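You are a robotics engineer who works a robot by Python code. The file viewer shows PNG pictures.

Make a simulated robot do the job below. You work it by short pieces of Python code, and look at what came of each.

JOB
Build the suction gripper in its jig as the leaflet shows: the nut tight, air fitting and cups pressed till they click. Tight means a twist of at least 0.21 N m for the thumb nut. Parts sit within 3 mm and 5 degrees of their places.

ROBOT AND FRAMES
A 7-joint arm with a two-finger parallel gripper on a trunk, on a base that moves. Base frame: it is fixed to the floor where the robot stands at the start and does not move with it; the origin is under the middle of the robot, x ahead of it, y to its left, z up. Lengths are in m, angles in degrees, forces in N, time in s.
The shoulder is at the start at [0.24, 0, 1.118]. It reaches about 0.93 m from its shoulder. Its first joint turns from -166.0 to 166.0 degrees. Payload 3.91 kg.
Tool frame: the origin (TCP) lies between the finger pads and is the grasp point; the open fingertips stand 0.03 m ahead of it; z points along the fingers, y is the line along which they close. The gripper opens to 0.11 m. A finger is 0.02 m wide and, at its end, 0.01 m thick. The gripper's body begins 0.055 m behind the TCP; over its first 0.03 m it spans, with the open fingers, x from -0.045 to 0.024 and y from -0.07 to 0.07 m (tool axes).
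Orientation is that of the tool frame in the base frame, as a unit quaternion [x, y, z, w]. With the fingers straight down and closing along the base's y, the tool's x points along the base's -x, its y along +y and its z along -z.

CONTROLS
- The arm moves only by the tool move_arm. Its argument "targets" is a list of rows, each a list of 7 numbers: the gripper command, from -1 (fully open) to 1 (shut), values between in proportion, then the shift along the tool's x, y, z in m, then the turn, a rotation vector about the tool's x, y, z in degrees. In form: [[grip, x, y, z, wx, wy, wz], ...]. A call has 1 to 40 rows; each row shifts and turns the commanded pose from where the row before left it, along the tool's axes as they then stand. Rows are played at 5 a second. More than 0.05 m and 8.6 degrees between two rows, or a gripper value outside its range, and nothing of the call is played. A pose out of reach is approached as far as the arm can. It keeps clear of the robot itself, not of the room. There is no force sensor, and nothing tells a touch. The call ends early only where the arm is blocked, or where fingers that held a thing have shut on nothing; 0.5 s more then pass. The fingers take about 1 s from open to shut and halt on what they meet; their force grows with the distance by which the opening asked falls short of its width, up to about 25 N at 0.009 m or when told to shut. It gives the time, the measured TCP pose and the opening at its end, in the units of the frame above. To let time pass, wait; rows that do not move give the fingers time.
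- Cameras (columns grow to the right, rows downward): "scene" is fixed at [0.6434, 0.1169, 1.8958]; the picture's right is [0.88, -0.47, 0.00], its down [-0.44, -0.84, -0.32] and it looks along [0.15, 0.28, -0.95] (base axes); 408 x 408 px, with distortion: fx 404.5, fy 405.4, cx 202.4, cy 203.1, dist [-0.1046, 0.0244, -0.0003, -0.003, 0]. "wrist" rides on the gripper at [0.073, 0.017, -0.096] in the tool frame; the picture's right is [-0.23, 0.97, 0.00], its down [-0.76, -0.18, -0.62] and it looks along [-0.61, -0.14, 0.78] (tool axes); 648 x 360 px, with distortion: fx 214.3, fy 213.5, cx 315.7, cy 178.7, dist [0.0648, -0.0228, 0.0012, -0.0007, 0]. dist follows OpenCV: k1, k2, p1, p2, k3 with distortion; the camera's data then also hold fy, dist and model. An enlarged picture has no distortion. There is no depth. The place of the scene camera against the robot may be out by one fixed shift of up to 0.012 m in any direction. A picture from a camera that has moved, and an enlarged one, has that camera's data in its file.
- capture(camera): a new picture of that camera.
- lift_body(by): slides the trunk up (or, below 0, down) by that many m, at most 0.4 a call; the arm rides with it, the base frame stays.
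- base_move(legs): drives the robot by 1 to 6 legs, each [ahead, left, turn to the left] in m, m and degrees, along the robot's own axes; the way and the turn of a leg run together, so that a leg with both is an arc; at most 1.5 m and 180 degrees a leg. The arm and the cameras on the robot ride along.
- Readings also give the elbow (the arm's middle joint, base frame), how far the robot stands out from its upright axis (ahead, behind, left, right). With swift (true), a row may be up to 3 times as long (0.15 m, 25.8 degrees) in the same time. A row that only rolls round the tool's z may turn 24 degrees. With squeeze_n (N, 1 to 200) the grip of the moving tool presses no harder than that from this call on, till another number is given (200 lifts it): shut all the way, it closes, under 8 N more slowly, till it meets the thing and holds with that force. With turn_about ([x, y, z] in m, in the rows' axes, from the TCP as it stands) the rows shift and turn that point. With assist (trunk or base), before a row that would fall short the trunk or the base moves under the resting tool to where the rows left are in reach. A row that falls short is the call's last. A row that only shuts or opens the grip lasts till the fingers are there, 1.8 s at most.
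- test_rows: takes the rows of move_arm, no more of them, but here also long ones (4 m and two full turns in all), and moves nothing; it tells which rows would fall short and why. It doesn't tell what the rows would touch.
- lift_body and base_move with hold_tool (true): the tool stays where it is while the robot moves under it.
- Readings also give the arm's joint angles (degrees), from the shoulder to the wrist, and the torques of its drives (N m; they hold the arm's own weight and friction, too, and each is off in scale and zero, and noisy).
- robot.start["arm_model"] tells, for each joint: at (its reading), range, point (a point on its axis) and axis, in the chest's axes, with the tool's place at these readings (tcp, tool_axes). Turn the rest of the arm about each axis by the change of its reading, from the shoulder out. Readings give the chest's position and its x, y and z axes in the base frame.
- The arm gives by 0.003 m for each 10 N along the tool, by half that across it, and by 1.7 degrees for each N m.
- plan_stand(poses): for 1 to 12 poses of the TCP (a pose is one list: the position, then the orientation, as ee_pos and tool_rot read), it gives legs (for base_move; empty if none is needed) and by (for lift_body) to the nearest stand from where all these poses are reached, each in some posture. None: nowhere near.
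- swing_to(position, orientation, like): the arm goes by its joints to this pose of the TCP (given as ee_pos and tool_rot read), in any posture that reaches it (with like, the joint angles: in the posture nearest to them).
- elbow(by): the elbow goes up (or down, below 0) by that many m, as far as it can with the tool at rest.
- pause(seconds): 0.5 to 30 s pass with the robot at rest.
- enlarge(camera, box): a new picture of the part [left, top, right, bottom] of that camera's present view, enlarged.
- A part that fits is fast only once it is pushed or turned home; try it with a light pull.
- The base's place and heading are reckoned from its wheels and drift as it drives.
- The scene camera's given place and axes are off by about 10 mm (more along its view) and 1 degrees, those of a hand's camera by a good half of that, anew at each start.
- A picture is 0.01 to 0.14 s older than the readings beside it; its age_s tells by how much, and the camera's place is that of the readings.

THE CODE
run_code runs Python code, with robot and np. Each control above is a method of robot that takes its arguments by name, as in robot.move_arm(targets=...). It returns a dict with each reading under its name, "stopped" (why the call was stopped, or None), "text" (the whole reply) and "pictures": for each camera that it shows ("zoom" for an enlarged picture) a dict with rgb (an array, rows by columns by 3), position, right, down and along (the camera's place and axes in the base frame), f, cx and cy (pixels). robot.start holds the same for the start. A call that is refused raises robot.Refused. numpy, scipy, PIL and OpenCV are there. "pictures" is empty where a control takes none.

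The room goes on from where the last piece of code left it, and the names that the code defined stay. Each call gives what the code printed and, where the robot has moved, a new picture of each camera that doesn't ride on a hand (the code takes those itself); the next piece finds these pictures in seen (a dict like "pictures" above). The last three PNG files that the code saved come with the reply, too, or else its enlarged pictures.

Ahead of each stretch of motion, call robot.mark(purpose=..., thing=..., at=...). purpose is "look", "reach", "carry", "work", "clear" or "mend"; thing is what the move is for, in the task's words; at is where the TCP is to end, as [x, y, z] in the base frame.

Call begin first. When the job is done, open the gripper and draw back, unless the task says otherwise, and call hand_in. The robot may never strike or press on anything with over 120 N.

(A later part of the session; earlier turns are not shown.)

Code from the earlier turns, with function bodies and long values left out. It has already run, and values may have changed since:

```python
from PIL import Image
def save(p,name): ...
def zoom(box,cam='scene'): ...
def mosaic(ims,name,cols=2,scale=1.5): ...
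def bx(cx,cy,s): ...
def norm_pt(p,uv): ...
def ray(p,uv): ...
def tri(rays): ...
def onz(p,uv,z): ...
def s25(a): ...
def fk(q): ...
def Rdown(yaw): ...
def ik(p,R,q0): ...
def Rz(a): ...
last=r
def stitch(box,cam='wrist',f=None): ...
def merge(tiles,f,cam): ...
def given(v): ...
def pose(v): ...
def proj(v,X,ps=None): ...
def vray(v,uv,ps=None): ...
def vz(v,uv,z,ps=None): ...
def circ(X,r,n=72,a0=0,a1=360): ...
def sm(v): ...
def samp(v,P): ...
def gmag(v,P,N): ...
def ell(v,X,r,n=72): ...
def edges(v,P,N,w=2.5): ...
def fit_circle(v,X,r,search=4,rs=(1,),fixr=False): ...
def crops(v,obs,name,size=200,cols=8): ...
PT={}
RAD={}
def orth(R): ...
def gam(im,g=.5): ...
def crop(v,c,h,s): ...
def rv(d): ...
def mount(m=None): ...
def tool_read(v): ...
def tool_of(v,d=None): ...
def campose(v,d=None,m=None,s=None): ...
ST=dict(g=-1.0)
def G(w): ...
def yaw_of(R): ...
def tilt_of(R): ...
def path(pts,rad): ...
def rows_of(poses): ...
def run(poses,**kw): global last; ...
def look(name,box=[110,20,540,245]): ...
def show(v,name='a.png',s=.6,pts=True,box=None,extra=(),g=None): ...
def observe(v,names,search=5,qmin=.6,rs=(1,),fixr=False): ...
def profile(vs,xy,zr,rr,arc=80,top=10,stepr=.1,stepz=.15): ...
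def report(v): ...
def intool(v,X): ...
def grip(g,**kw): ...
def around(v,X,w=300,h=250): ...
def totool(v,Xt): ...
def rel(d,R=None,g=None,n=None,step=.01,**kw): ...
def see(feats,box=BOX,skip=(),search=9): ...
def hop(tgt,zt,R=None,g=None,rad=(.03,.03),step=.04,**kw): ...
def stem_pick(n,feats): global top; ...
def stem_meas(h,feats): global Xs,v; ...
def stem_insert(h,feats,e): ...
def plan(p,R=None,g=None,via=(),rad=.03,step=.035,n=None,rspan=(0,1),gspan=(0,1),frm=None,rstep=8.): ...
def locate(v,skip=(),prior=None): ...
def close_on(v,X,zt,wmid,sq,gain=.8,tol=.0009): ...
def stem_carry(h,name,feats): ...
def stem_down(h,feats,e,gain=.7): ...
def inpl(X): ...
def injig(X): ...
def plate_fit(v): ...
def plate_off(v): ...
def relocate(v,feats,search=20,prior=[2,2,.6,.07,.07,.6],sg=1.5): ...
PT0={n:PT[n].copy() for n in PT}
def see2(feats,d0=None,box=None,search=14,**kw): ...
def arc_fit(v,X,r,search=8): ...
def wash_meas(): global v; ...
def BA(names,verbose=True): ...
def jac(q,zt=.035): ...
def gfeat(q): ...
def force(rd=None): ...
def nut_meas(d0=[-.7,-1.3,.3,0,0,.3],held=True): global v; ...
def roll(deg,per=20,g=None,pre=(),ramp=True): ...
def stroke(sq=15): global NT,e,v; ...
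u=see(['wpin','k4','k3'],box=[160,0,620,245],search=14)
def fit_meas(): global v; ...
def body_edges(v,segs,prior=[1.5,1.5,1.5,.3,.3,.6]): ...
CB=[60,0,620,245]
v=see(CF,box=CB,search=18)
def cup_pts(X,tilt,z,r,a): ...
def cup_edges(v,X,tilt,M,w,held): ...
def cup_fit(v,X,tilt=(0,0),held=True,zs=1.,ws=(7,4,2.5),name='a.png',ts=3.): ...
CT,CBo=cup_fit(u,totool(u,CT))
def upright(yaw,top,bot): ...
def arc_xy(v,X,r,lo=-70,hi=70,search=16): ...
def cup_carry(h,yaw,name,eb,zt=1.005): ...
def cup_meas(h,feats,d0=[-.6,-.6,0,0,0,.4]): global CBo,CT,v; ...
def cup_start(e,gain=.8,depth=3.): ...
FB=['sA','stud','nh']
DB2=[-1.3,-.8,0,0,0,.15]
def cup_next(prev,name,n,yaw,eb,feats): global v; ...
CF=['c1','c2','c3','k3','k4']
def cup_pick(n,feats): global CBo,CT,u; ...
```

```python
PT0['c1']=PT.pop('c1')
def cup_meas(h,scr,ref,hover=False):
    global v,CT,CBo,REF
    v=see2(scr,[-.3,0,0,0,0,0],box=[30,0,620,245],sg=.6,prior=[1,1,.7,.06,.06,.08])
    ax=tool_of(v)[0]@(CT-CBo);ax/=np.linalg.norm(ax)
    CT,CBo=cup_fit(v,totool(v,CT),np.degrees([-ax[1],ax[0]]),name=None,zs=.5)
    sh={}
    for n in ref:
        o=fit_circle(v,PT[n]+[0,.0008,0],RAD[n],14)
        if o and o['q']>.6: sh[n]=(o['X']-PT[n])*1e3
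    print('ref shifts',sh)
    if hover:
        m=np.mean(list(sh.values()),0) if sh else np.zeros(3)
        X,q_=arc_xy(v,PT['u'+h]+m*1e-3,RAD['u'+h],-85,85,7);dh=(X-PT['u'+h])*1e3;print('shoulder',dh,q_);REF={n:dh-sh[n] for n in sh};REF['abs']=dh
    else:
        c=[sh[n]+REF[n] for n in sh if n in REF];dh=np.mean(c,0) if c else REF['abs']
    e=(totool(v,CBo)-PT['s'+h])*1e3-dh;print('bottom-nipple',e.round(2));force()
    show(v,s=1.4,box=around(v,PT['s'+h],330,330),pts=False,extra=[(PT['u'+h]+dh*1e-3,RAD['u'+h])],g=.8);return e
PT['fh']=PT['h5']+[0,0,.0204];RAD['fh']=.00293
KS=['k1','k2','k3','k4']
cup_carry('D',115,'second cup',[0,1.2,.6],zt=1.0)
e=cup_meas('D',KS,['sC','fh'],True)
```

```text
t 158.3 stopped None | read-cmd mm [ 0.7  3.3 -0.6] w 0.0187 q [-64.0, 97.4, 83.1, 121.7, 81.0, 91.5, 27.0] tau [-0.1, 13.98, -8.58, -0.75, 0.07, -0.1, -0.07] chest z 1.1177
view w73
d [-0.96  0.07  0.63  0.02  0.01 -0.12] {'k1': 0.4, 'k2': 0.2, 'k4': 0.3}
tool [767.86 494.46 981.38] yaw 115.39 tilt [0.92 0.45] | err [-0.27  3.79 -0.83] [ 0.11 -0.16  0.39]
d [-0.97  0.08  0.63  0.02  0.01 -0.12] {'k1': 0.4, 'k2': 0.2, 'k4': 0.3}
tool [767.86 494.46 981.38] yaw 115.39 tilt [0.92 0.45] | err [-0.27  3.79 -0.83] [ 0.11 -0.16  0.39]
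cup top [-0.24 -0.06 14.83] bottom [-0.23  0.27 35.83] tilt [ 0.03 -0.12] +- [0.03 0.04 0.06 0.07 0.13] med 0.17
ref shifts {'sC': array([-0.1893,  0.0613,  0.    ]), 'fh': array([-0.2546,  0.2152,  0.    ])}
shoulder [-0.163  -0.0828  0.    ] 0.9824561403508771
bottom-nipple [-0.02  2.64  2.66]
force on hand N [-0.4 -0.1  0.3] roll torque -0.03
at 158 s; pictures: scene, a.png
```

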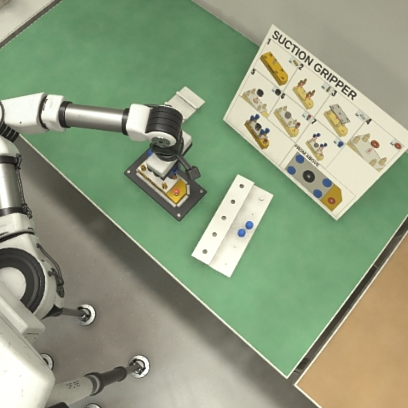

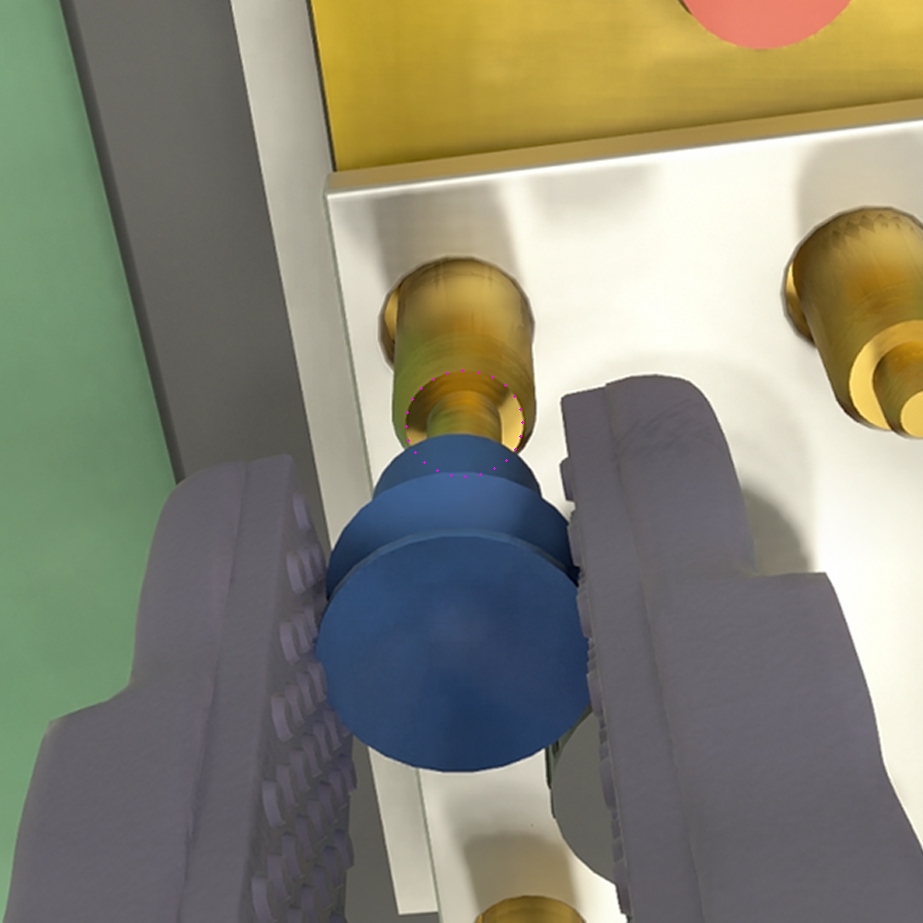

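```python
rel([0,-1.8,-1.8])
e=cup_meas('D',KS,['sC','fh'],True)
```

```text
t 159.0 stopped None | read-cmd mm [0.9 2.2 0.9] w 0.0187 q [-63.6, 97.4, 83.3, 121.9, 81.1, 91.3, 26.4] tau [-0.27, 13.87, -8.44, -1.31, 0.05, -0.09, -0.06] chest z 1.1177
view w74
d [-0.67 -0.65 -0.73 -0.01 -0.    0.01] {'k1': 0.2, 'k2': 0.3, 'k4': 0.0}
tool [768.38 491.01 979.81] yaw 115.39 tilt [0.92 0.55] | err [ 0.25  2.15 -0.61] [ 0.21 -0.17  0.39]
d [-0.67 -0.65 -0.73 -0.01 -0.    0.01] {'k1': 0.2, 'k2': 0.3, 'k4': 0.0}
tool [768.38 491.01 979.81] yaw 115.39 tilt [0.92 0.55] | err [ 0.25  2.15 -0.61] [ 0.21 -0.17  0.39]
cup top [-0.23 -0.04 14.8 ] bottom [-0.18  0.26 35.79] tilt [ 0.08 -0.24] +- [0.02 0.04 0.06 0.07 0.13] med 0.2
ref shifts {'sC': array([-0.1425, -0.075 ,  0.    ]), 'fh': array([-0.2305,  0.1447,  0.    ])}
shoulder [-0.1534 -0.1902  0.    ] 0.7543859649122807
bottom-nipple [ 0.52 -0.67  1.11]
force on hand N [-0.4 -0.2  0.4] roll torque -0.02
at 159 s; pictures: scene, a.png
```

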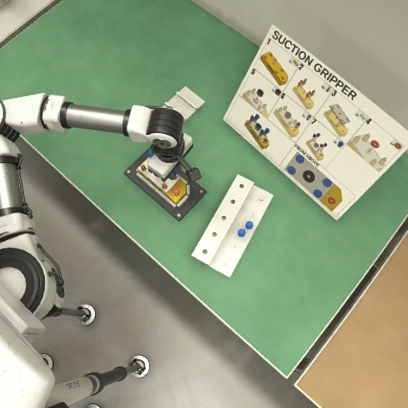

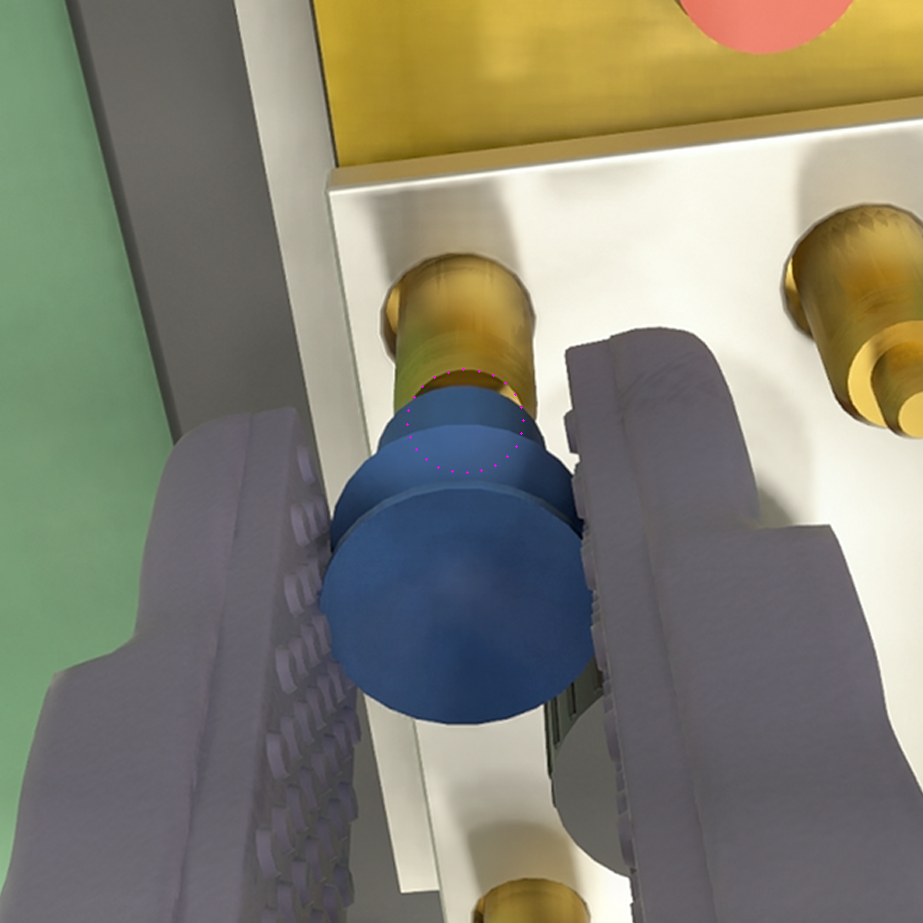

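```python
def cup_press(h,name,ref):
    global e
    cup_start(e,depth=3.3)
    e=cup_meas(h,KS,ref)
    if e[2]>-1.4 or force()[0][2]>3 or np.hypot(*e[:2])>.9: print('CHECK');return
    robot.mark(purpose='work',thing=name,at=list(tool_of(v)[1]-[0,0,(7.05+e[2])*1e-3]))
    ez=(tool_of(v)[1]-ST['p'])[2]*1e3
    rel([-e[0]*.4,-e[1]*.4,-(7.05+e[2])-(6.-ez)],step=.003)
    e=cup_meas(h,KS,ref);fz=force()[0][2]
    if e[2]>-6.6: print('CHECK2');return
    rel([0,0,(fz+4)*.385],step=.004)
    e=cup_meas(h,KS,ref)
cup_press('D','second cup',['sC','fh'])
```

```text
t 160.1 stopped None | read-cmd mm [0.1 2.5 1.6] w 0.0187 q [-63.8, 97.2, 83.7, 122.2, 81.6, 91.0, 26.3] tau [-0.74, 13.34, -8.02, -0.27, -0.18, -0.08, -0.06] chest z 1.1177
view w75
d [-0.83 -0.72  0.16 -0.01  0.    0.11] {'k1': 0.1, 'k2': 0.5, 'k4': 0.2}
tool [767.54 491.06 976.84] yaw 115.37 tilt [1.03 0.55] | err [-0.17  1.66  0.84] [ 0.21 -0.28  0.37]
d [-0.82 -0.72  0.16 -0.01  0.    0.11] {'k1': 0.1, 'k2': 0.5, 'k4': 0.2}
tool [767.54 491.06 976.84] yaw 115.37 tilt [1.03 0.55] | err [-0.17  1.66  0.84] [ 0.21 -0.28  0.37]
cup top [-0.24 -0.06 14.83] bottom [-0.23  0.26 35.82] tilt [ 0.16 -0.26] +- [0.02 0.04 0.06 0.07 0.12] med 0.16
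ref shifts {'sC': array([-0.28  ,  0.0791,  0.    ]), 'fh': array([-0.3576,  0.245 ,  0.    ])}
bottom-nipple [-0.13 -0.71 -1.88]
force on hand N [0.3 0.5 1.7] roll torque -0.02
force on hand N [0.3 0.5 1.7] roll torque -0.02
t 161.4 stopped None | read-cmd mm [0.4 1.2 7.7] w 0.0187 q [-63.7, 96.8, 84.4, 122.1, 82.2, 90.7, 26.5] tau [-0.52, 10.55, -3.22, 0.65, -0.13, -0.14, -0.02] chest z 1.1185
view w76
d [-0.68  0.39 -0.25  0.    0.   -0.03] {'k1': 0.2, 'k2': 0.2, 'k4': 0.1}
tool [767.67 491.72 971.82] yaw 115.37 tilt [0.94 0.47] | err [-0.09  2.03  6.15] [ 0.13 -0.19  0.37]
d [-0.68  0.39 -0.25  0.    0.   -0.03] {'k1': 0.2, 'k2': 0.2, 'k4': 0.1}
tool [767.67 491.72 971.82] yaw 115.37 tilt [0.94 0.47] | err [-0.09  2.03  6.15] [ 0.13 -0.19  0.37]
cup top [-0.25 -0.05 14.81] bottom [-0.16  0.28 35.81] tilt [-0.12 -0.23] +- [0.02 0.04 0.06 0.07 0.12] med 0.19
ref shifts {'sC': array([-0.4129, -0.005 ,  0.    ]), 'fh': array([-0.533 ,  0.1332,  0.    ])}
bottom-nipple [ 0.11 -0.07 -6.89]
force on hand N [-0.2  0.4 15.6] roll torque 0.02
force on hand N [-0.2  0.4 15.6] roll torque 0.02
t 162.3 stopped None | read-cmd mm [0.5 1.2 0.3] w 0.0187 q [-63.7, 96.2, 83.7, 122.2, 82.3, 91.5, 26.4] tau [-0.25, 14.04, -9.18, -0.87, -0.01, -0.12, -0.08] chest z 1.1176
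view w77
d [-0.64  0.4  -0.34  0.   -0.   -0.03] {'k1': 0.3, 'k2': 0.2, 'k4': 0.1}
tool [767.76 491.68 971.8 ] yaw 115.36 tilt [0.89 0.41] | err [-0.    1.99 -1.42] [ 0.07 -0.13  0.36]
d [-0.65  0.4  -0.34  0.   -0.   -0.03] {'k1': 0.3, 'k2': 0.2, 'k4': 0.1}
tool [767.76 491.68 971.8 ] yaw 115.36 tilt [0.89 0.41] | err [-0.    1.99 -1.42] [ 0.07 -0.13  0.36]
cup top [-0.25 -0.06 14.8 ] bottom [-0.17  0.3  35.8 ] tilt [-0.22 -0.09] +- [0.02 0.04 0.06 0.07 0.12] med 0.19
ref shifts {'sC': array([-0.3837, -0.0788,  0.    ]), 'fh': array([-0.5226,  0.0454,  0.    ])}
bottom-nipple [ 0.12 -0.07 -6.91]
force on hand N [-0.3  0.1 -1.4] roll torque -0.04
at 162 s; pictures: scene, a.png
```

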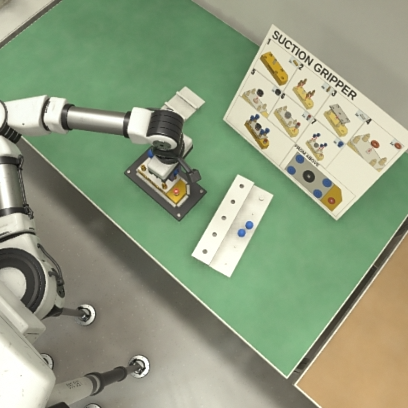

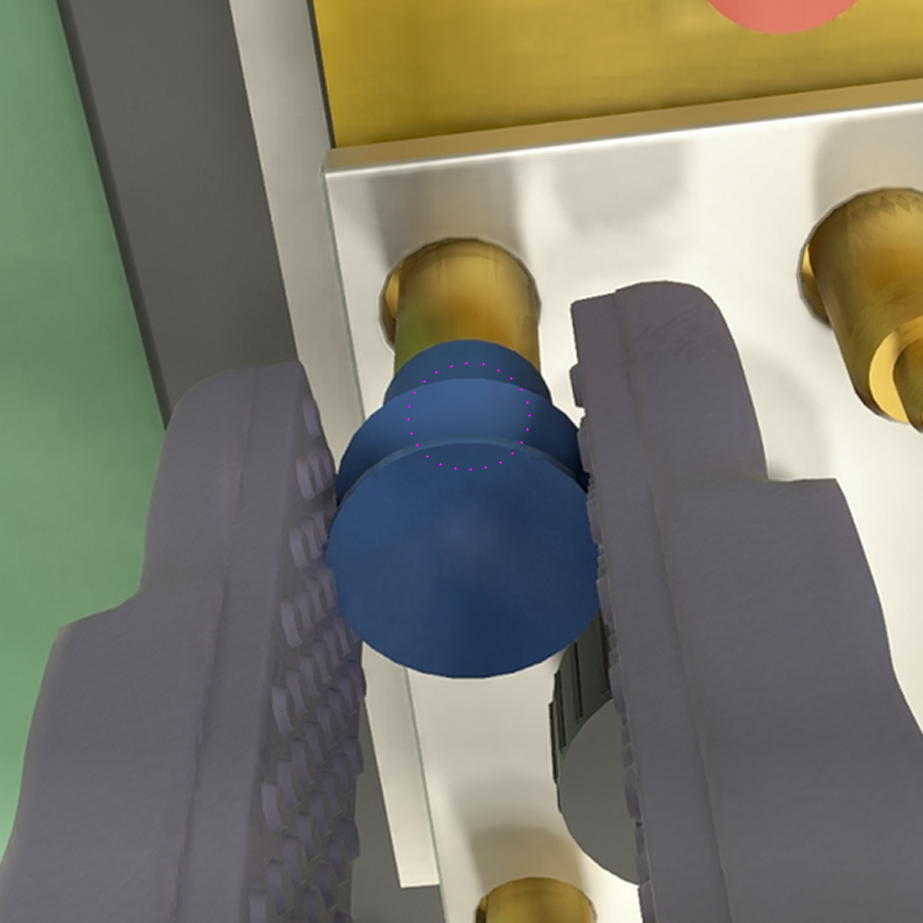

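```python
run([(ST['p']+[0,0,.0009],ST['R'],1)])
e=cup_meas('D',KS,['sC','fh'])
if e[2]<-6.6 and force()[0][2]<-2.5:
    CF=['c2','c3','k3','k4','wpin']
    cup_next('second cup','third cup','c3',20,[-.3,1,.3],CF)
```

```text
t 162.5 stopped None | read-cmd mm [ 0.5  1.2 -0.6] w 0.0187 q [-63.7, 96.2, 83.7, 122.2, 82.3, 91.5, 26.4] tau [-0.31, 15.7, -10.95, -1.03, -0.08, -0.07, -0.07] chest z 1.1176
view w78
d [-0.66  0.39 -0.4   0.   -0.01 -0.03] {'k1': 0.3, 'k2': 0.3, 'k4': 0.1}
tool [767.78 491.67 971.8 ] yaw 115.37 tilt [0.87 0.41] | err [ 0.02  1.98 -2.32] [ 0.07 -0.11  0.37]
d [-0.66  0.39 -0.4   0.   -0.01 -0.03] {'k1': 0.3, 'k2': 0.3, 'k4': 0.1}
tool [767.78 491.67 971.8 ] yaw 115.37 tilt [0.87 0.41] | err [ 0.02  1.99 -2.32] [ 0.07 -0.11  0.37]
cup top [-0.26 -0.06 14.8 ] bottom [-0.17  0.3  35.8 ] tilt [-0.22 -0.07] +- [0.02 0.04 0.06 0.07 0.12] med 0.21
ref shifts {'sC': array([-0.3753, -0.0838,  0.    ]), 'fh': array([-0.5162,  0.0409,  0.    ])}
bottom-nipple [ 0.11 -0.07 -6.91]
force on hand N [ 0.2  0.2 -7. ] roll torque -0.03
force on hand N [ 0.2  0.2 -7. ] roll torque -0.03
t 163.4 stopped None | read-cmd mm [2.1 3.7 1.4] w 0.0315 q [-63.7, 96.3, 83.5, 122.0, 82.1, 91.7, 26.5] tau [-0.23, 14.66, -8.42, -0.97, 0.0, -0.02, -0.05] chest z 1.1178
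t 168.5 stopped None | read-cmd mm [3.  2.4 0.8] w 0.0315 q [-27.6, 92.0, 87.8, 105.7, 87.8, 91.5, 102.3] tau [-0.65, 16.14, -9.32, -0.19, 0.02, -0.13, 0.0] chest z 1.1178
view w79
d [-0.68 -0.02  0.26  0.04  0.02 -0.01] {'c2': 0.1, 'c3': 0.1, 'k4': 0.1}
tool [881.55 293.68 937.03] yaw 20.19 tilt [0.31 0.06] | err [ 2.68  2.04 -0.17] [ 0.06 -0.31  0.19]
[ 3.3365  0.0814 33.4122]
at 169 s; pictures: scene, a.png
```

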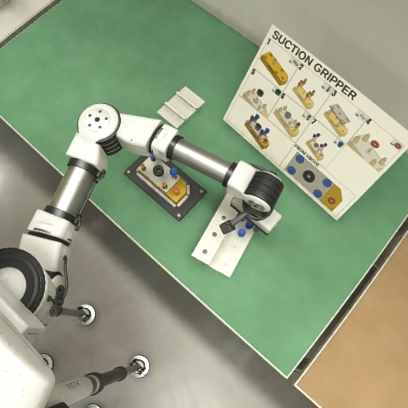

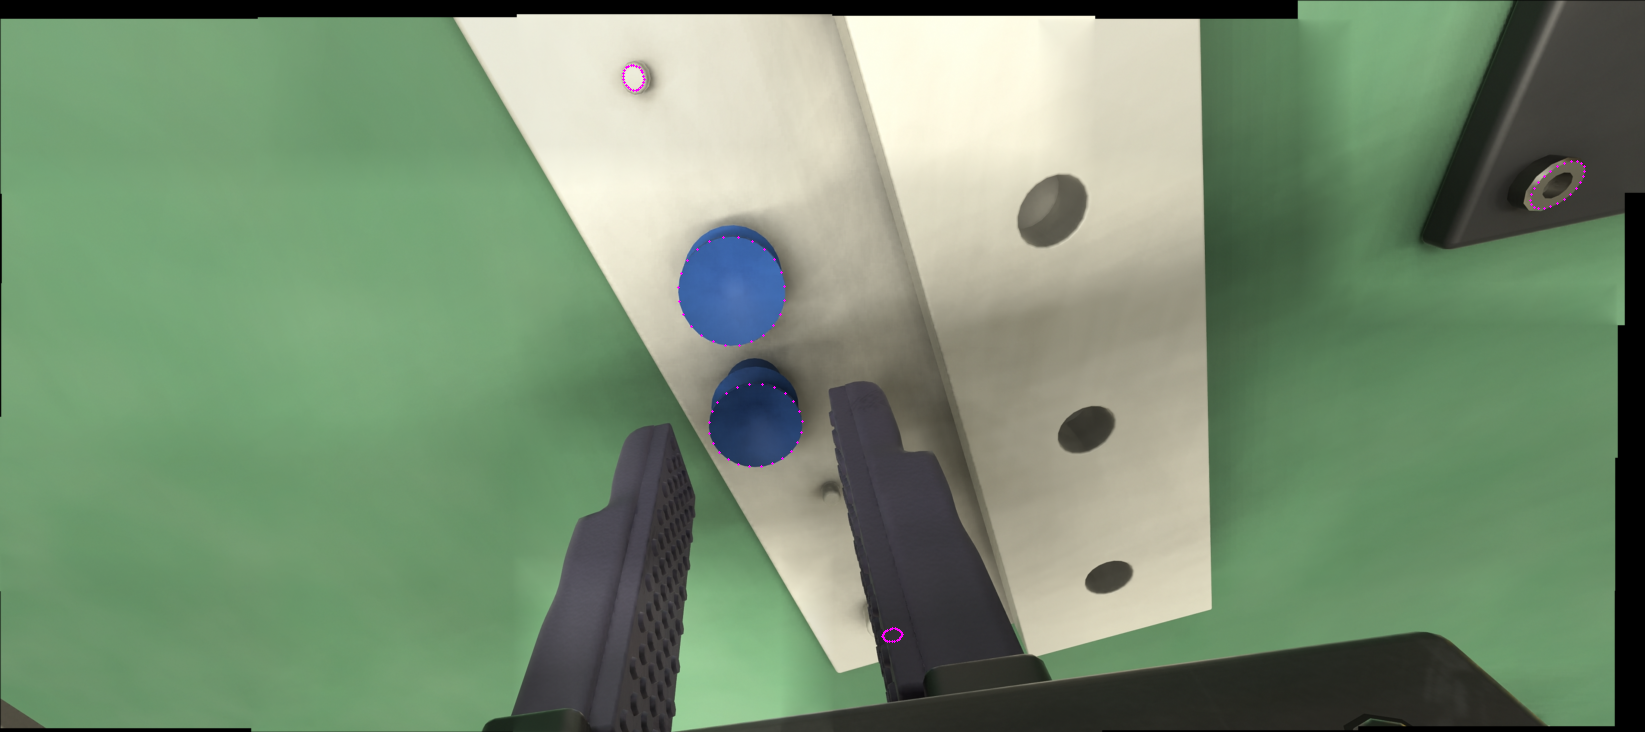

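```python
cup_pick('c3',CF);Image.open('a.png').save('b.png')
if .017<last['gripper_width']<.0205 and np.linalg.norm((CT-CBo)[:2])<1.2:
    PT0['c3']=PT.pop('c3')
    cup_carry('A',20,'third cup',[.6,1.8,0],zt=1.008)
    e=cup_meas('A',KS,['sC','fh','nh'],True)
```

```text
t 170.5 stopped None | read-cmd mm [1.7 2.9 0. ] w 0.0187 q [-27.9, 90.8, 89.5, 106.4, 89.4, 90.1, 101.9] tau [-0.55, 16.3, -9.18, 0.09, 0.01, -0.06, -0.02] chest z 1.1178
view w80
d [ 0.38 -0.07  0.11 -0.   -0.    0.  ] {'c2': 0.0}
tool [878.9  293.42 918.67] yaw 20.27 tilt [0.32 0.08] | err [ 2.11  2.52 -0.13] [ 0.08 -0.32  0.27]
moved [-0.0045  0.5152 -0.0004]
force on hand N [-0.  -0.1  0.4] roll torque 0.02
cup top [ 0.54 -0.1  15.02] bottom [ 0.67  0.34 36.01] tilt [1.08 0.43] +- [0.04 0.02 0.06 0.12 0.07] med 0.2
t 174.1 stopped None | read-cmd mm [1.1 2.5 1.3] w 0.0187 q [-77.2, 91.6, 79.0, 125.5, 81.8, 96.8, 131.4] tau [-0.46, 13.77, -8.4, -0.26, 0.03, -0.14, -0.07] chest z 1.1174
view w81
d [-0.26 -0.52 -0.1  -0.    0.   -0.01] {'k1': 0.0, 'k3': 0.0}
tool [709.32 551.89 982.8 ] yaw 20.16 tilt [ 0.8  -0.97] | err [ 1.02  1.87 -0.14] [ 0.04 -0.06  0.16]
d [-0.26 -0.52 -0.1  -0.    0.   -0.01] {'k1': 0.0, 'k3': 0.0}
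tool [709.32 551.89 982.8 ] yaw 20.16 tilt [ 0.8  -0.97] | err [ 1.02  1.87 -0.14] [ 0.04 -0.06  0.16]
cup top [ 0.64 -0.06 14.83] bottom [ 0.8   0.38 35.83] tilt [-0.    0.01] +- [0.04 0.02 0.06 0.13 0.07] med 0.2
ref shifts {'sC': array([0.1156, 0.5195, 0.    ]), 'fh': array([0.8805, 0.1962, 0.    ])}
shoulder [0.1163 0.5888 0.    ] 0.9824561403508771
bottom-nipple [ 0.2  -0.5   4.04]
force on hand N [-0.4  0.4  0. ] roll torque -0.03
at 174 s; pictures: scene, b.png, a.png
```

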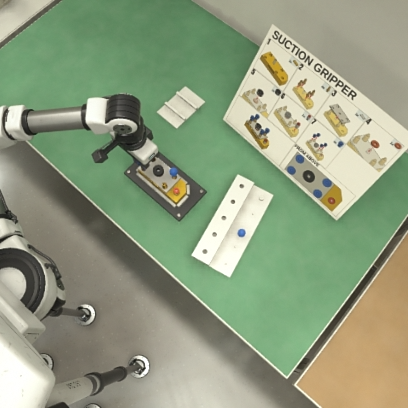

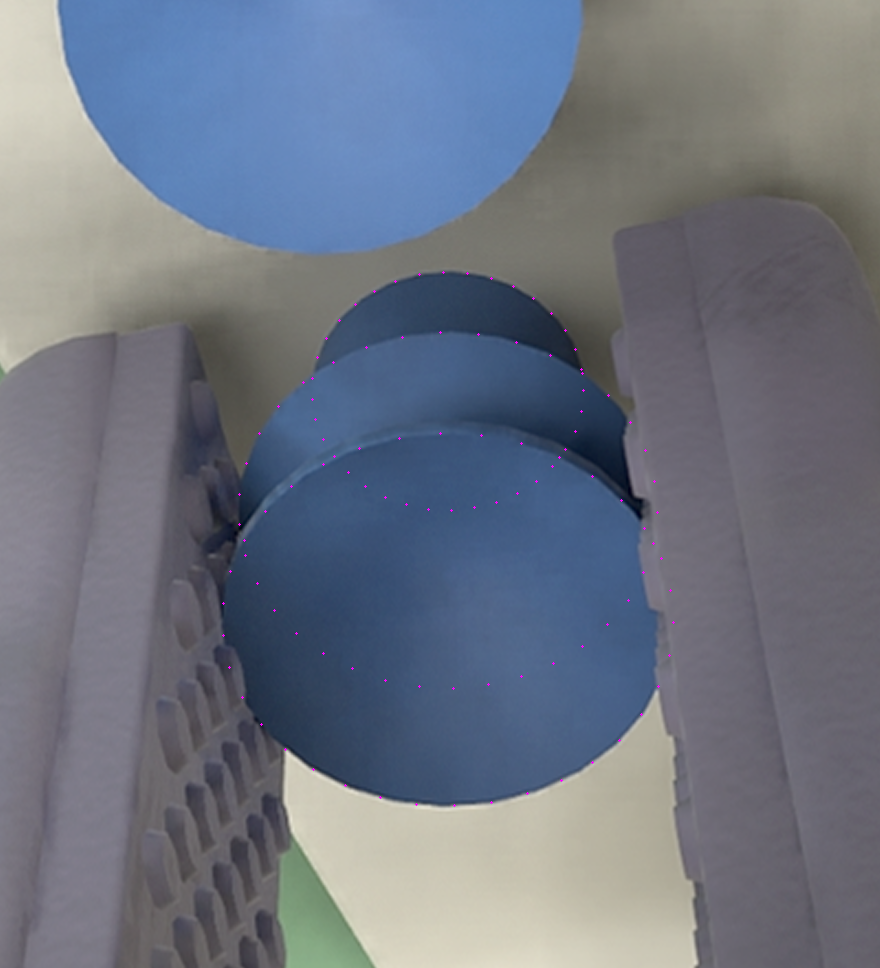

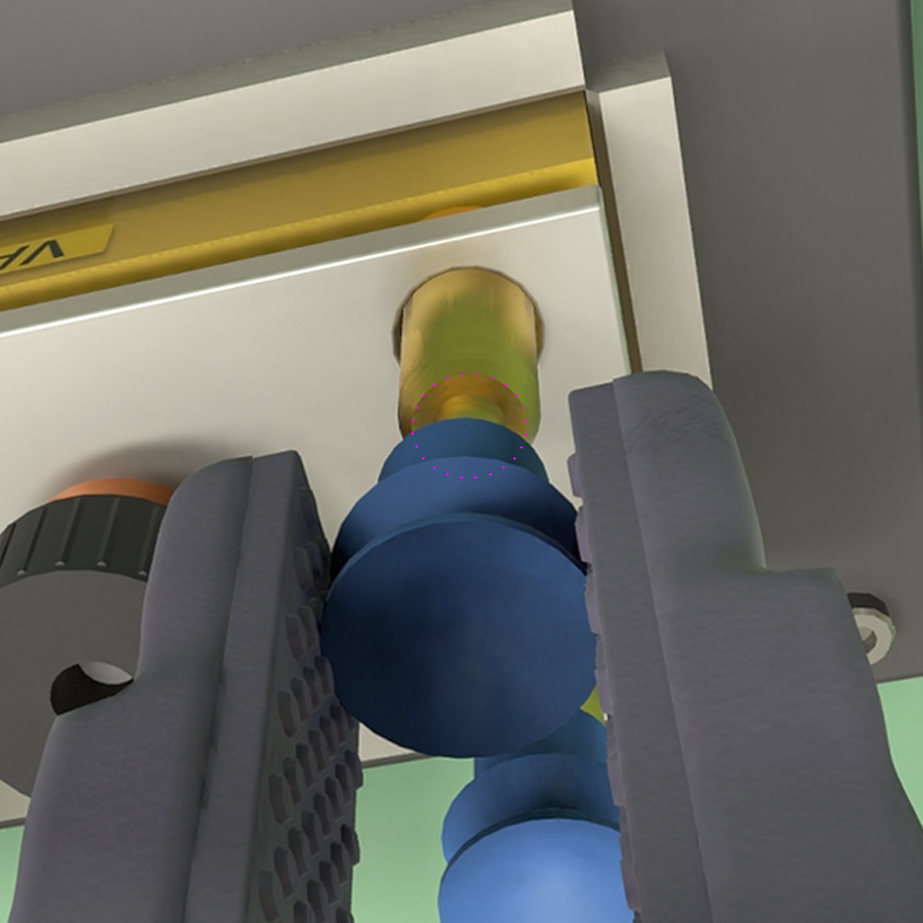

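```python
def cup_press(h,name,ref):
    global e
    cup_start(e,depth=3.3)
    e=cup_meas(h,KS,ref)
    if e[2]>-1.4 or force()[0][2]>3 or np.hypot(*e[:2])>.9: print('CHECK');return
    robot.mark(purpose='work',thing=name,at=list(tool_of(v)[1]-[0,0,(7.05+e[2])*1e-3]))
    ez=(tool_of(v)[1]-ST['p'])[2]*1e3
    rel([-e[0]*.4,-e[1]*.4,-(7.05+e[2])-(6.-ez)],step=.003)
    e=cup_meas(h,KS,ref);fz=force()[0][2]
    if e[2]>-6.5: print('CHECK2');return
    rel([0,0,(fz+4)*.3+2.1],step=.004)
    e=cup_meas(h,KS,ref)
cup_press('A','third cup',['sC','fh'])
```

```text
t 175.1 stopped None | read-cmd mm [ 0.8  2.7 -0.4] w 0.0187 q [-77.3, 91.1, 80.0, 125.8, 82.7, 96.3, 131.4] tau [-0.15, 13.75, -8.37, -0.2, 0.04, -0.16, -0.04] chest z 1.1174
view w82
d [-0.05 -0.29  0.87 -0.01  0.   -0.08] {'k1': 0.2, 'k3': 0.2}
tool [709.06 551.96 975.21] yaw 20.19 tilt [ 0.79 -0.99] | err [ 0.92  1.53 -0.39] [ 0.02 -0.04  0.18]
d [-0.05 -0.29  0.87 -0.01  0.   -0.08] {'k1': 0.2, 'k3': 0.2}
tool [709.06 551.96 975.21] yaw 20.19 tilt [ 0.79 -0.99] | err [ 0.92  1.53 -0.39] [ 0.02 -0.04  0.18]
cup top [ 0.63 -0.07 14.86] bottom [ 0.78  0.39 35.86] tilt [0.06 0.03] +- [0.04 0.02 0.06 0.12 0.07] med 0.2
ref shifts {'sC': array([0.0948, 0.5295, 0.    ]), 'fh': array([0.9133, 0.1813, 0.    ])}
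bottom-nipple [-0.06 -0.43 -3.58]
force on hand N [-0.5  0.4  0.2] roll torque -0.0
force on hand N [-0.5  0.4  0.2] roll torque -0.0
t 176.4 stopped None | read-cmd mm [1.6 2.6 6.2] w 0.0187 q [-77.4, 90.8, 80.6, 126.0, 83.5, 95.9, 131.4] tau [-0.45, 10.56, -1.76, 1.41, -0.52, -0.1, -0.08] chest z 1.1183
view w83
d [-0.31 -0.99  0.32 -0.02 -0.    0.03] {'k1': 0.1, 'k3': 0.1}
tool [708.86 551.77 971.79] yaw 20.18 tilt [ 1.04 -0.79] | err [0.7  1.17 6.05] [ 0.22 -0.29  0.18]
d [-0.31 -0.99  0.32 -0.02 -0.    0.03] {'k1': 0.1, 'k3': 0.1}
tool [708.86 551.77 971.79] yaw 20.18 tilt [ 1.04 -0.79] | err [0.7  1.17 6.05] [ 0.22 -0.29  0.18]
cup top [ 0.63 -0.05 14.84] bottom [ 0.79  0.36 35.84] tilt [ 0.13 -0.23] +- [0.04 0.02 0.06 0.12 0.07] med 0.18
ref shifts {'sC': array([0.1202, 0.0893, 0.    ]), 'fh': array([ 1.0284, -0.2318,  0.    ])}
bottom-nipple [-0.17 -0.1  -6.98]
force on hand N [ 0.6  2.5 18.4] roll torque -0.04
force on hand N [ 0.6  2.5 18.4] roll torque -0.04
t 177.3 stopped None | read-cmd mm [ 1.5  2.5 -2.6] w 0.0187 q [-77.4, 91.0, 80.4, 126.0, 83.2, 96.0, 131.4] tau [0.04, 13.96, -9.09, -0.64, -0.16, 0.01, 0.02] chest z 1.1166
view w84
d [-0.39 -0.32 -0.2   0.    0.   -0.02] {'k1': 0.0, 'k3': 0.1}
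tool [708.93 551.86 971.5 ] yaw 20.19 tilt [ 0.79 -0.97] | err [ 0.77  1.26 -3.05] [ 0.04 -0.04  0.18]
d [-0.39 -0.32 -0.2   0.    0.   -0.02] {'k1': 0.0, 'k3': 0.1}
tool [708.93 551.85 971.5 ] yaw 20.19 tilt [ 0.79 -0.97] | err [ 0.77  1.26 -3.05] [ 0.04 -0.04  0.18]
cup top [ 0.62 -0.05 14.84] bottom [ 0.81  0.34 35.83] tilt [-0.14  0.06] +- [0.04 0.02 0.06 0.12 0.07] med 0.18
ref shifts {'sC': array([0.089 , 0.1842, 0.    ]), 'fh': array([ 1.0218, -0.1179,  0.    ])}
bottom-nipple [-0.25 -0.25 -7.27]
force on hand N [ 0.4  0.7 -2.5] roll torque 0.06
at 177 s; pictures: scene, a.png
```

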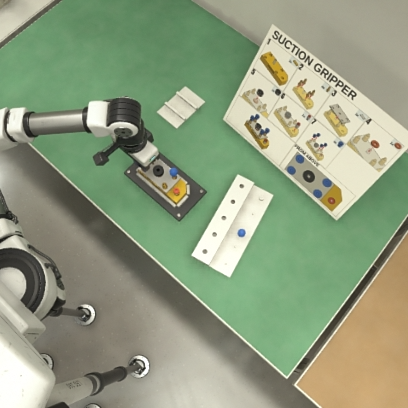

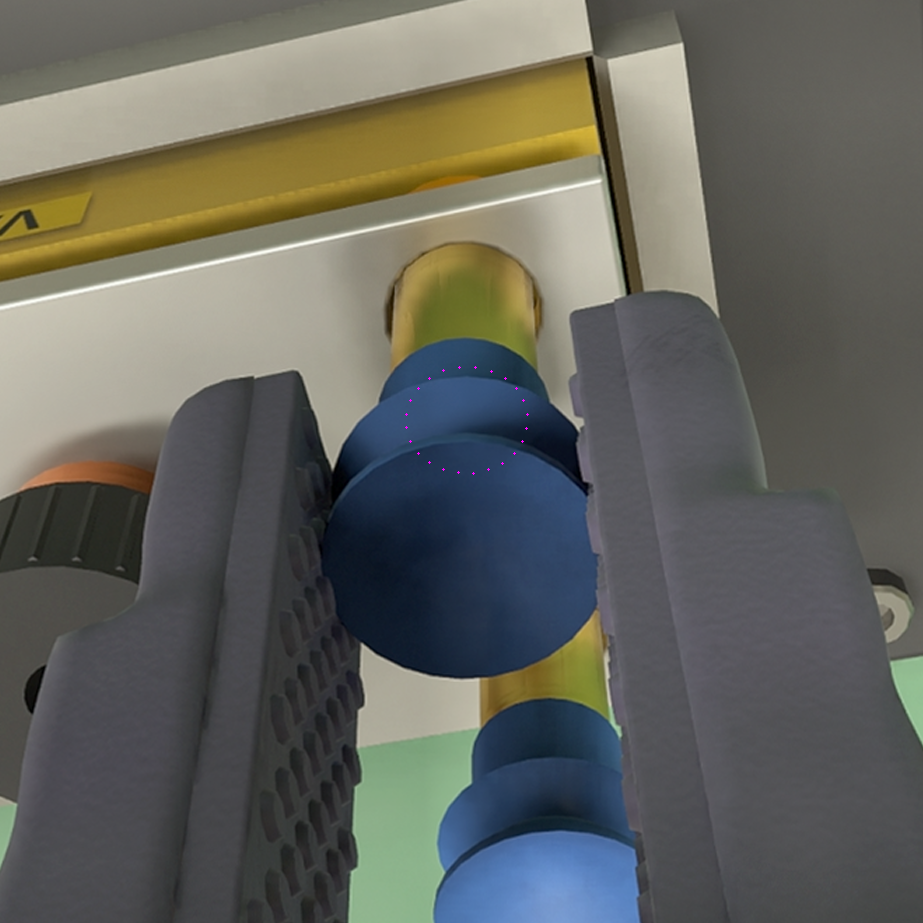

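```python
CF=['c2','k3','k4','pin1','pin2']
RAD['pin2']=.002
cup_next('third cup','fourth cup','c2',22,[1.2,1.8,0],CF)
print('step edge in tool',[intool(v,np.array(X)).round(1) for X in [(.7402,.2537,.897),(.95,.387,.897)]])
```

```text
t 178.2 stopped None | read-cmd mm [1.7 1.9 0.2] w 0.0305 q [-77.4, 91.0, 80.3, 125.9, 83.0, 96.1, 131.4] tau [-0.2, 14.46, -8.69, -0.49, -0.1, 0.04, -0.09] chest z 1.1169
t 181.6 stopped None | read-cmd mm [2.8 1.4 0.2] w 0.0305 q [-29.2, 95.8, 90.1, 111.5, 84.7, 87.8, 96.1] tau [-0.67, 15.38, -9.21, -0.09, 0.03, -0.08, -0.07] chest z 1.1169
view w85
d [ 0.32  0.29  0.19  0.05  0.   -0.06] {'c2': 0.7, 'k4': 0.3, 'pin2': 0.4}
tool [852.32 284.25 937.21] yaw 22.31 tilt [ 0.11 -0.04] | err [ 2.35  1.74 -0.29] [-0.04 -0.11  0.31]
[ 1.0959  0.5406 33.6071]
step edge in tool [array([115.4,  14.4,  40. ]), array([-129.3,   58. ,   40.3])]
at 182 s; pictures: scene, a.png
```

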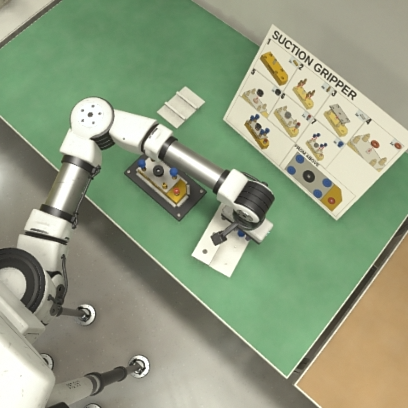

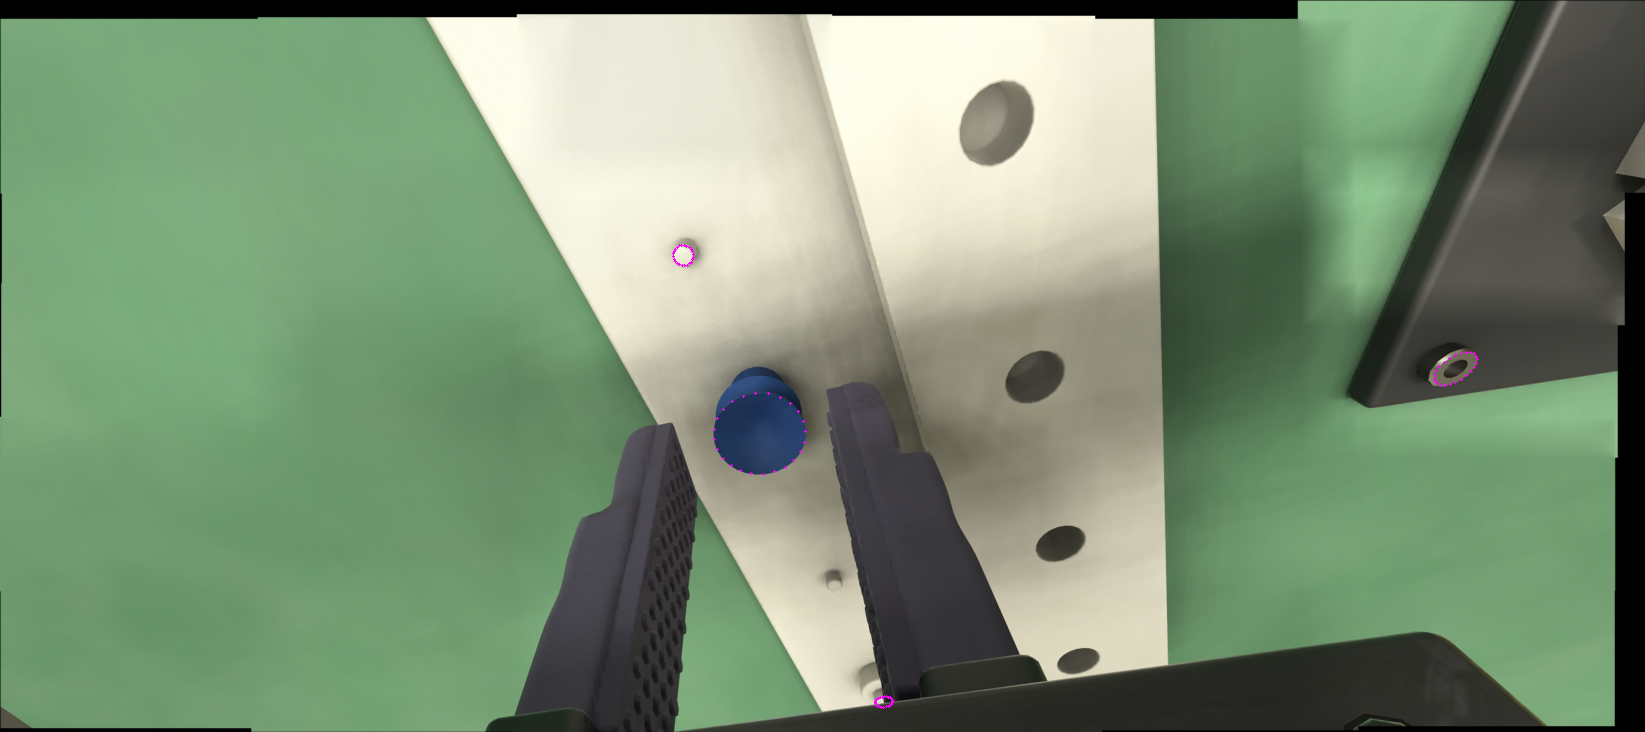

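```python
cup_pick('c2',CF);Image.open('a.png').save('b.png')
if .017<last['gripper_width']<.0205 and np.linalg.norm((CT-CBo)[:2])<1.2:
    PT0['c2']=PT.pop('c2')
    for h in 'ABCD': PT['r'+h]=PT['s'+h]+[0,0,.014];RAD['r'+h]=.00998
    cup_carry('C',20,'fourth cup',[.9,1.6,0],zt=1.005)
    e=cup_meas('C',KS,['rA','rB','fh'],True)
```

```text
t 183.8 stopped None | read-cmd mm [-0.1  2.3  1.6] w 0.0187 q [-29.3, 94.5, 91.9, 112.0, 86.5, 86.5, 95.8] tau [-0.42, 15.37, -9.12, -0.25, -0.01, -0.05, -0.04] chest z 1.1169
view w86
d [ 0.8   0.48  0.06  0.01 -0.   -0.03] {'k4': 0.1, 'pin2': 0.0}
tool [850.5  284.62 918.84] yaw 22.34 tilt [0.06 0.01] | err [1.34 2.07 0.04] [ 0.01 -0.06  0.34]
moved [-0.1375  0.4747 -0.0001]
force on hand N [ 0.2 -0.   0.2] roll torque -0.0
cup top [-0.47 -0.05 15.15] bottom [-0.42  0.02 36.15] tilt [0.13 0.16] +- [0.04 0.02 0.06 0.12 0.07] med 0.16
t 186.7 stopped None | read-cmd mm [1.7 1.1 0.6] w 0.0187 q [-66.8, 94.1, 80.1, 128.0, 80.7, 95.3, 118.4] tau [-0.48, 13.25, -8.15, -0.94, 0.05, -0.09, -0.03] chest z 1.1169
view w87
d [-0.22 -0.41 -0.86 -0.01  0.02 -0.09] {'k1': 0.3, 'k2': 0.5, 'k3': 0.1}
tool [734.41 479.13 982.38] yaw 20.26 tilt [-0.04  0.06] | err [ 1.21  0.82 -0.67] [0.06 0.04 0.26]
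d [-0.22 -0.41 -0.86 -0.01  0.02 -0.09] {'k1': 0.3, 'k2': 0.5, 'k3': 0.2, 'k4': 0.1}
tool [734.41 479.13 982.39] yaw 20.26 tilt [-0.03  0.06] | err [ 1.2   0.83 -0.67] [0.06 0.03 0.26]
cup top [-0.37 -0.01 14.96] bottom [-0.27  0.07 35.96] tilt [0.18 0.35] +- [0.04 0.02 0.06 0.12 0.07] med 0.17
ref shifts {'rA': array([-0.0791, -0.2456,  0.    ]), 'rB': array([-0.0918, -0.0824,  0.    ])}
shoulder [ 0.1367 -0.1422  0.    ] 0.9473684210526315
bottom-nipple [-0.01 -0.6   3.52]
force on hand N [-0.1 -0.1  0.3] roll torque 0.01
at 187 s; pictures: scene, b.png, a.png
```

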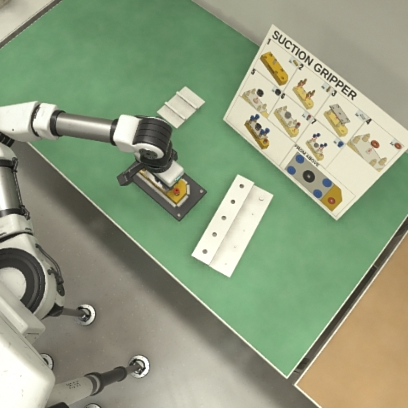

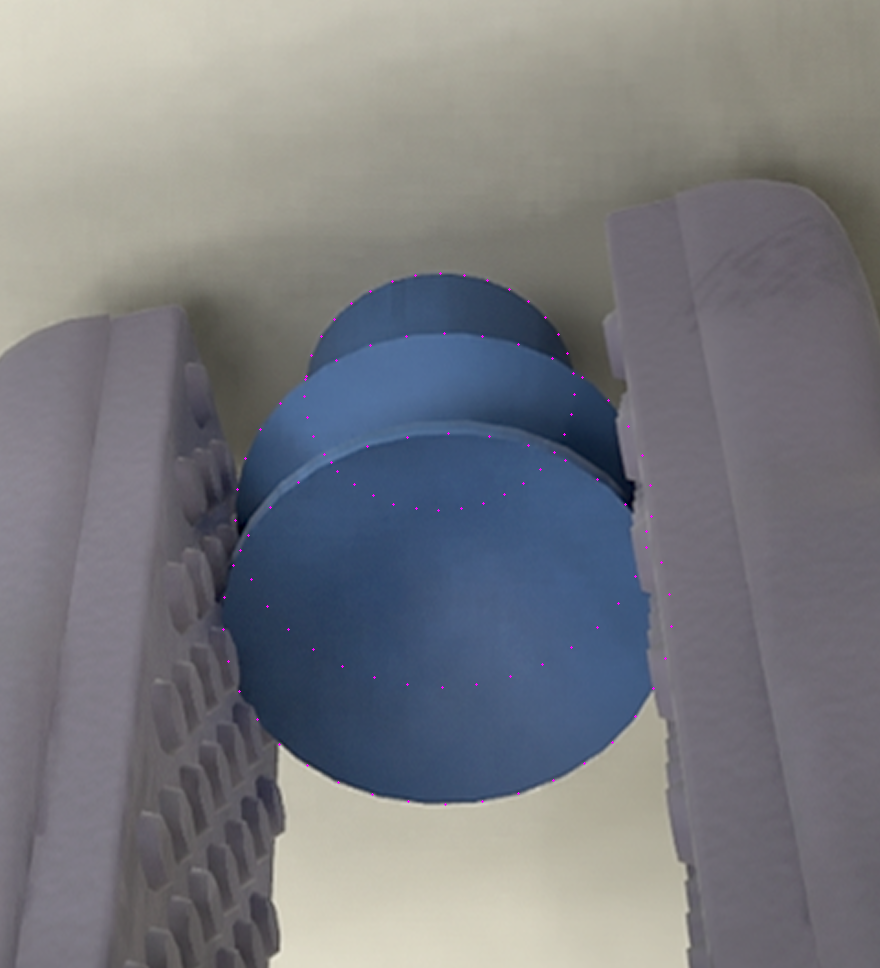

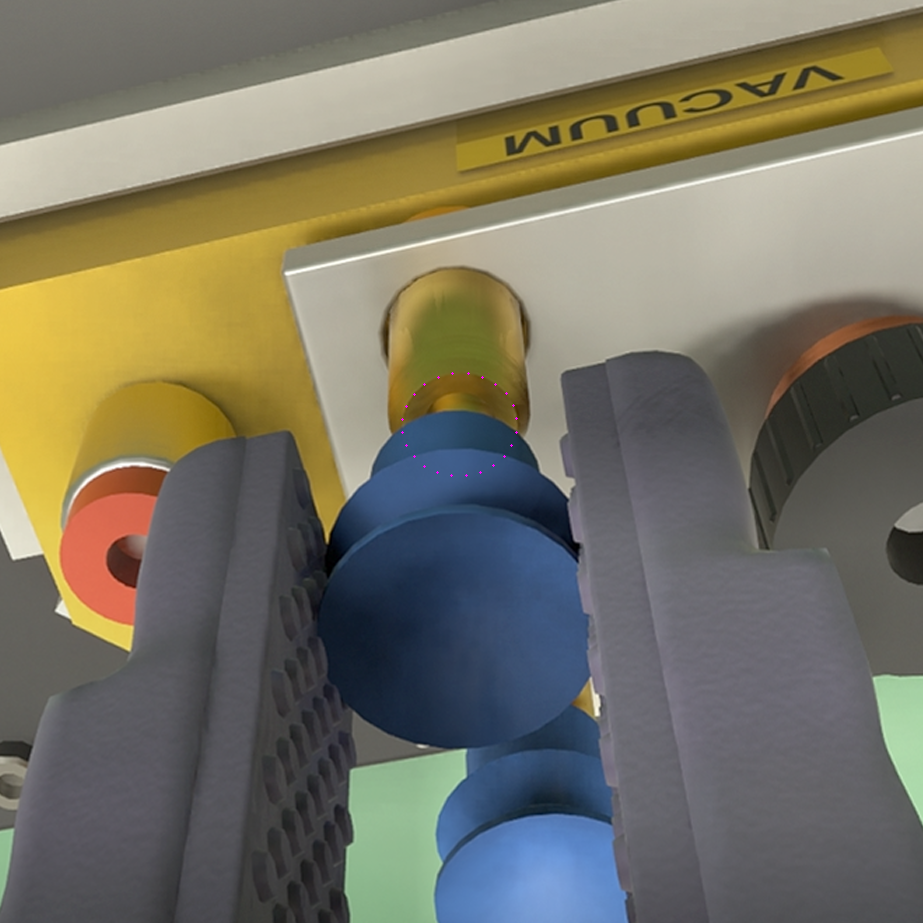

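```python
e=e*[.5,.5,1]
cup_press('C','fourth cup',['rA','rB'])
```

```text
t 187.9 stopped None | read-cmd mm [-0.   0.9  0.3] w 0.0187 q [-67.0, 93.6, 80.9, 128.2, 81.6, 94.9, 118.5] tau [-0.88, 13.23, -8.02, -0.46, 0.0, 0.02, -0.03] chest z 1.1169
view w88
d [ 0.05  0.73 -0.55  0.    0.03 -0.05] {'k1': 0.3, 'k2': 0.4, 'k3': 0.2, 'k4': 0.2}
tool [733.94 480.07 975.88] yaw 20.23 tilt [0.02 0.02] | err [ 0.74  1.53 -0.35] [ 0.02 -0.02  0.23]
d [ 0.05  0.73 -0.55  0.    0.03 -0.05] {'k1': 0.3, 'k2': 0.4, 'k3': 0.2, 'k4': 0.2}
tool [733.94 480.07 975.88] yaw 20.23 tilt [0.02 0.02] | err [ 0.74  1.53 -0.35] [ 0.02 -0.02  0.23]
cup top [-0.39 -0.03 15.01] bottom [-0.31  0.07 36.01] tilt [0.2  0.28] +- [0.04 0.02 0.06 0.12 0.07] med 0.18
ref shifts {'rA': array([-0.138 , -0.1994,  0.    ]), 'rB': array([-0.1451, -0.0442,  0.    ])}
bottom-nipple [-0.35  0.29 -3.04]
force on hand N [ 0.4 -0.2  0.5] roll torque 0.01
force on hand N [ 0.4 -0.2  0.5] roll torque 0.01
t 189.2 stopped None | read-cmd mm [0.2 2.3 6.8] w 0.0187 q [-67.0, 93.2, 81.6, 128.2, 82.3, 94.5, 118.6] tau [-0.83, 10.77, -1.96, -0.6, 0.59, -0.06, -0.03] chest z 1.1181
view w89
d [ 0.35 -0.63  0.1   0.01  0.01 -0.06] {'k1': 0.1, 'k3': 0.1, 'k4': 0.1}
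tool [734.14 479.89 971.75] yaw 20.24 tilt [ 0.15 -0.02] | err [0.79 1.47 5.88] [-0.02 -0.15  0.24]
d [ 0.36 -0.63  0.1   0.    0.01 -0.06] {'k1': 0.1, 'k3': 0.2, 'k4': 0.1}
tool [734.14 479.9  971.75] yaw 20.24 tilt [ 0.15 -0.02] | err [0.79 1.47 5.88] [-0.02 -0.15  0.24]
cup top [-0.4  -0.03 15.  ] bottom [-0.3   0.03 36.  ] tilt [0.05 0.15] +- [0.04 0.02 0.06 0.12 0.07] med 0.18
ref shifts {'rA': array([-0.2271, -0.1751,  0.    ]), 'rB': array([-0.1975, -0.0223,  0.    ])}
bottom-nipple [ 0.01  0.03 -7.16]
force on hand N [-1.5 -1.8 19.3] roll torque 0.01
force on hand N [-1.5 -1.8 19.3] roll torque 0.01
t 190.3 stopped None | read-cmd mm [ 0.8  2.2 -1.2] w 0.0187 q [-67.0, 93.5, 81.3, 128.3, 81.7, 94.7, 118.6] tau [-0.95, 13.94, -10.3, -1.07, -0.05, -0.04, -0.01] chest z 1.1166
view w90
d [-0.42 -0.55 -0.49 -0.01  0.    0.04] {'k1': 0.1, 'k3': 0.1, 'k4': 0.1}
tool [733.89 480.12 972.73] yaw 20.23 tilt [-0.13 -0.01] | err [ 0.54  1.69 -2.23] [-0.01  0.13  0.23]
d [-0.42 -0.56 -0.49 -0.01  0.    0.04] {'k1': 0.1, 'k3': 0.1, 'k4': 0.1}
tool [733.89 480.12 972.73] yaw 20.23 tilt [-0.13 -0.01] | err [ 0.54  1.69 -2.23] [-0.    0.13  0.23]
cup top [-0.39 -0.02 14.98] bottom [-0.28  0.02 35.98] tilt [-0.01  0.44] +- [0.04 0.02 0.06 0.12 0.07] med 0.19
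ref shifts {'rA': array([0.1922, 0.946 , 0.    ]), 'rB': array([0.2222, 0.6631, 0.    ])}
bottom-nipple [-0.85 -0.66 -6.16]
force on hand N [ 0.4  0.  -6.1] roll torque 0.03
at 190 s; pictures: scene, a.png
```

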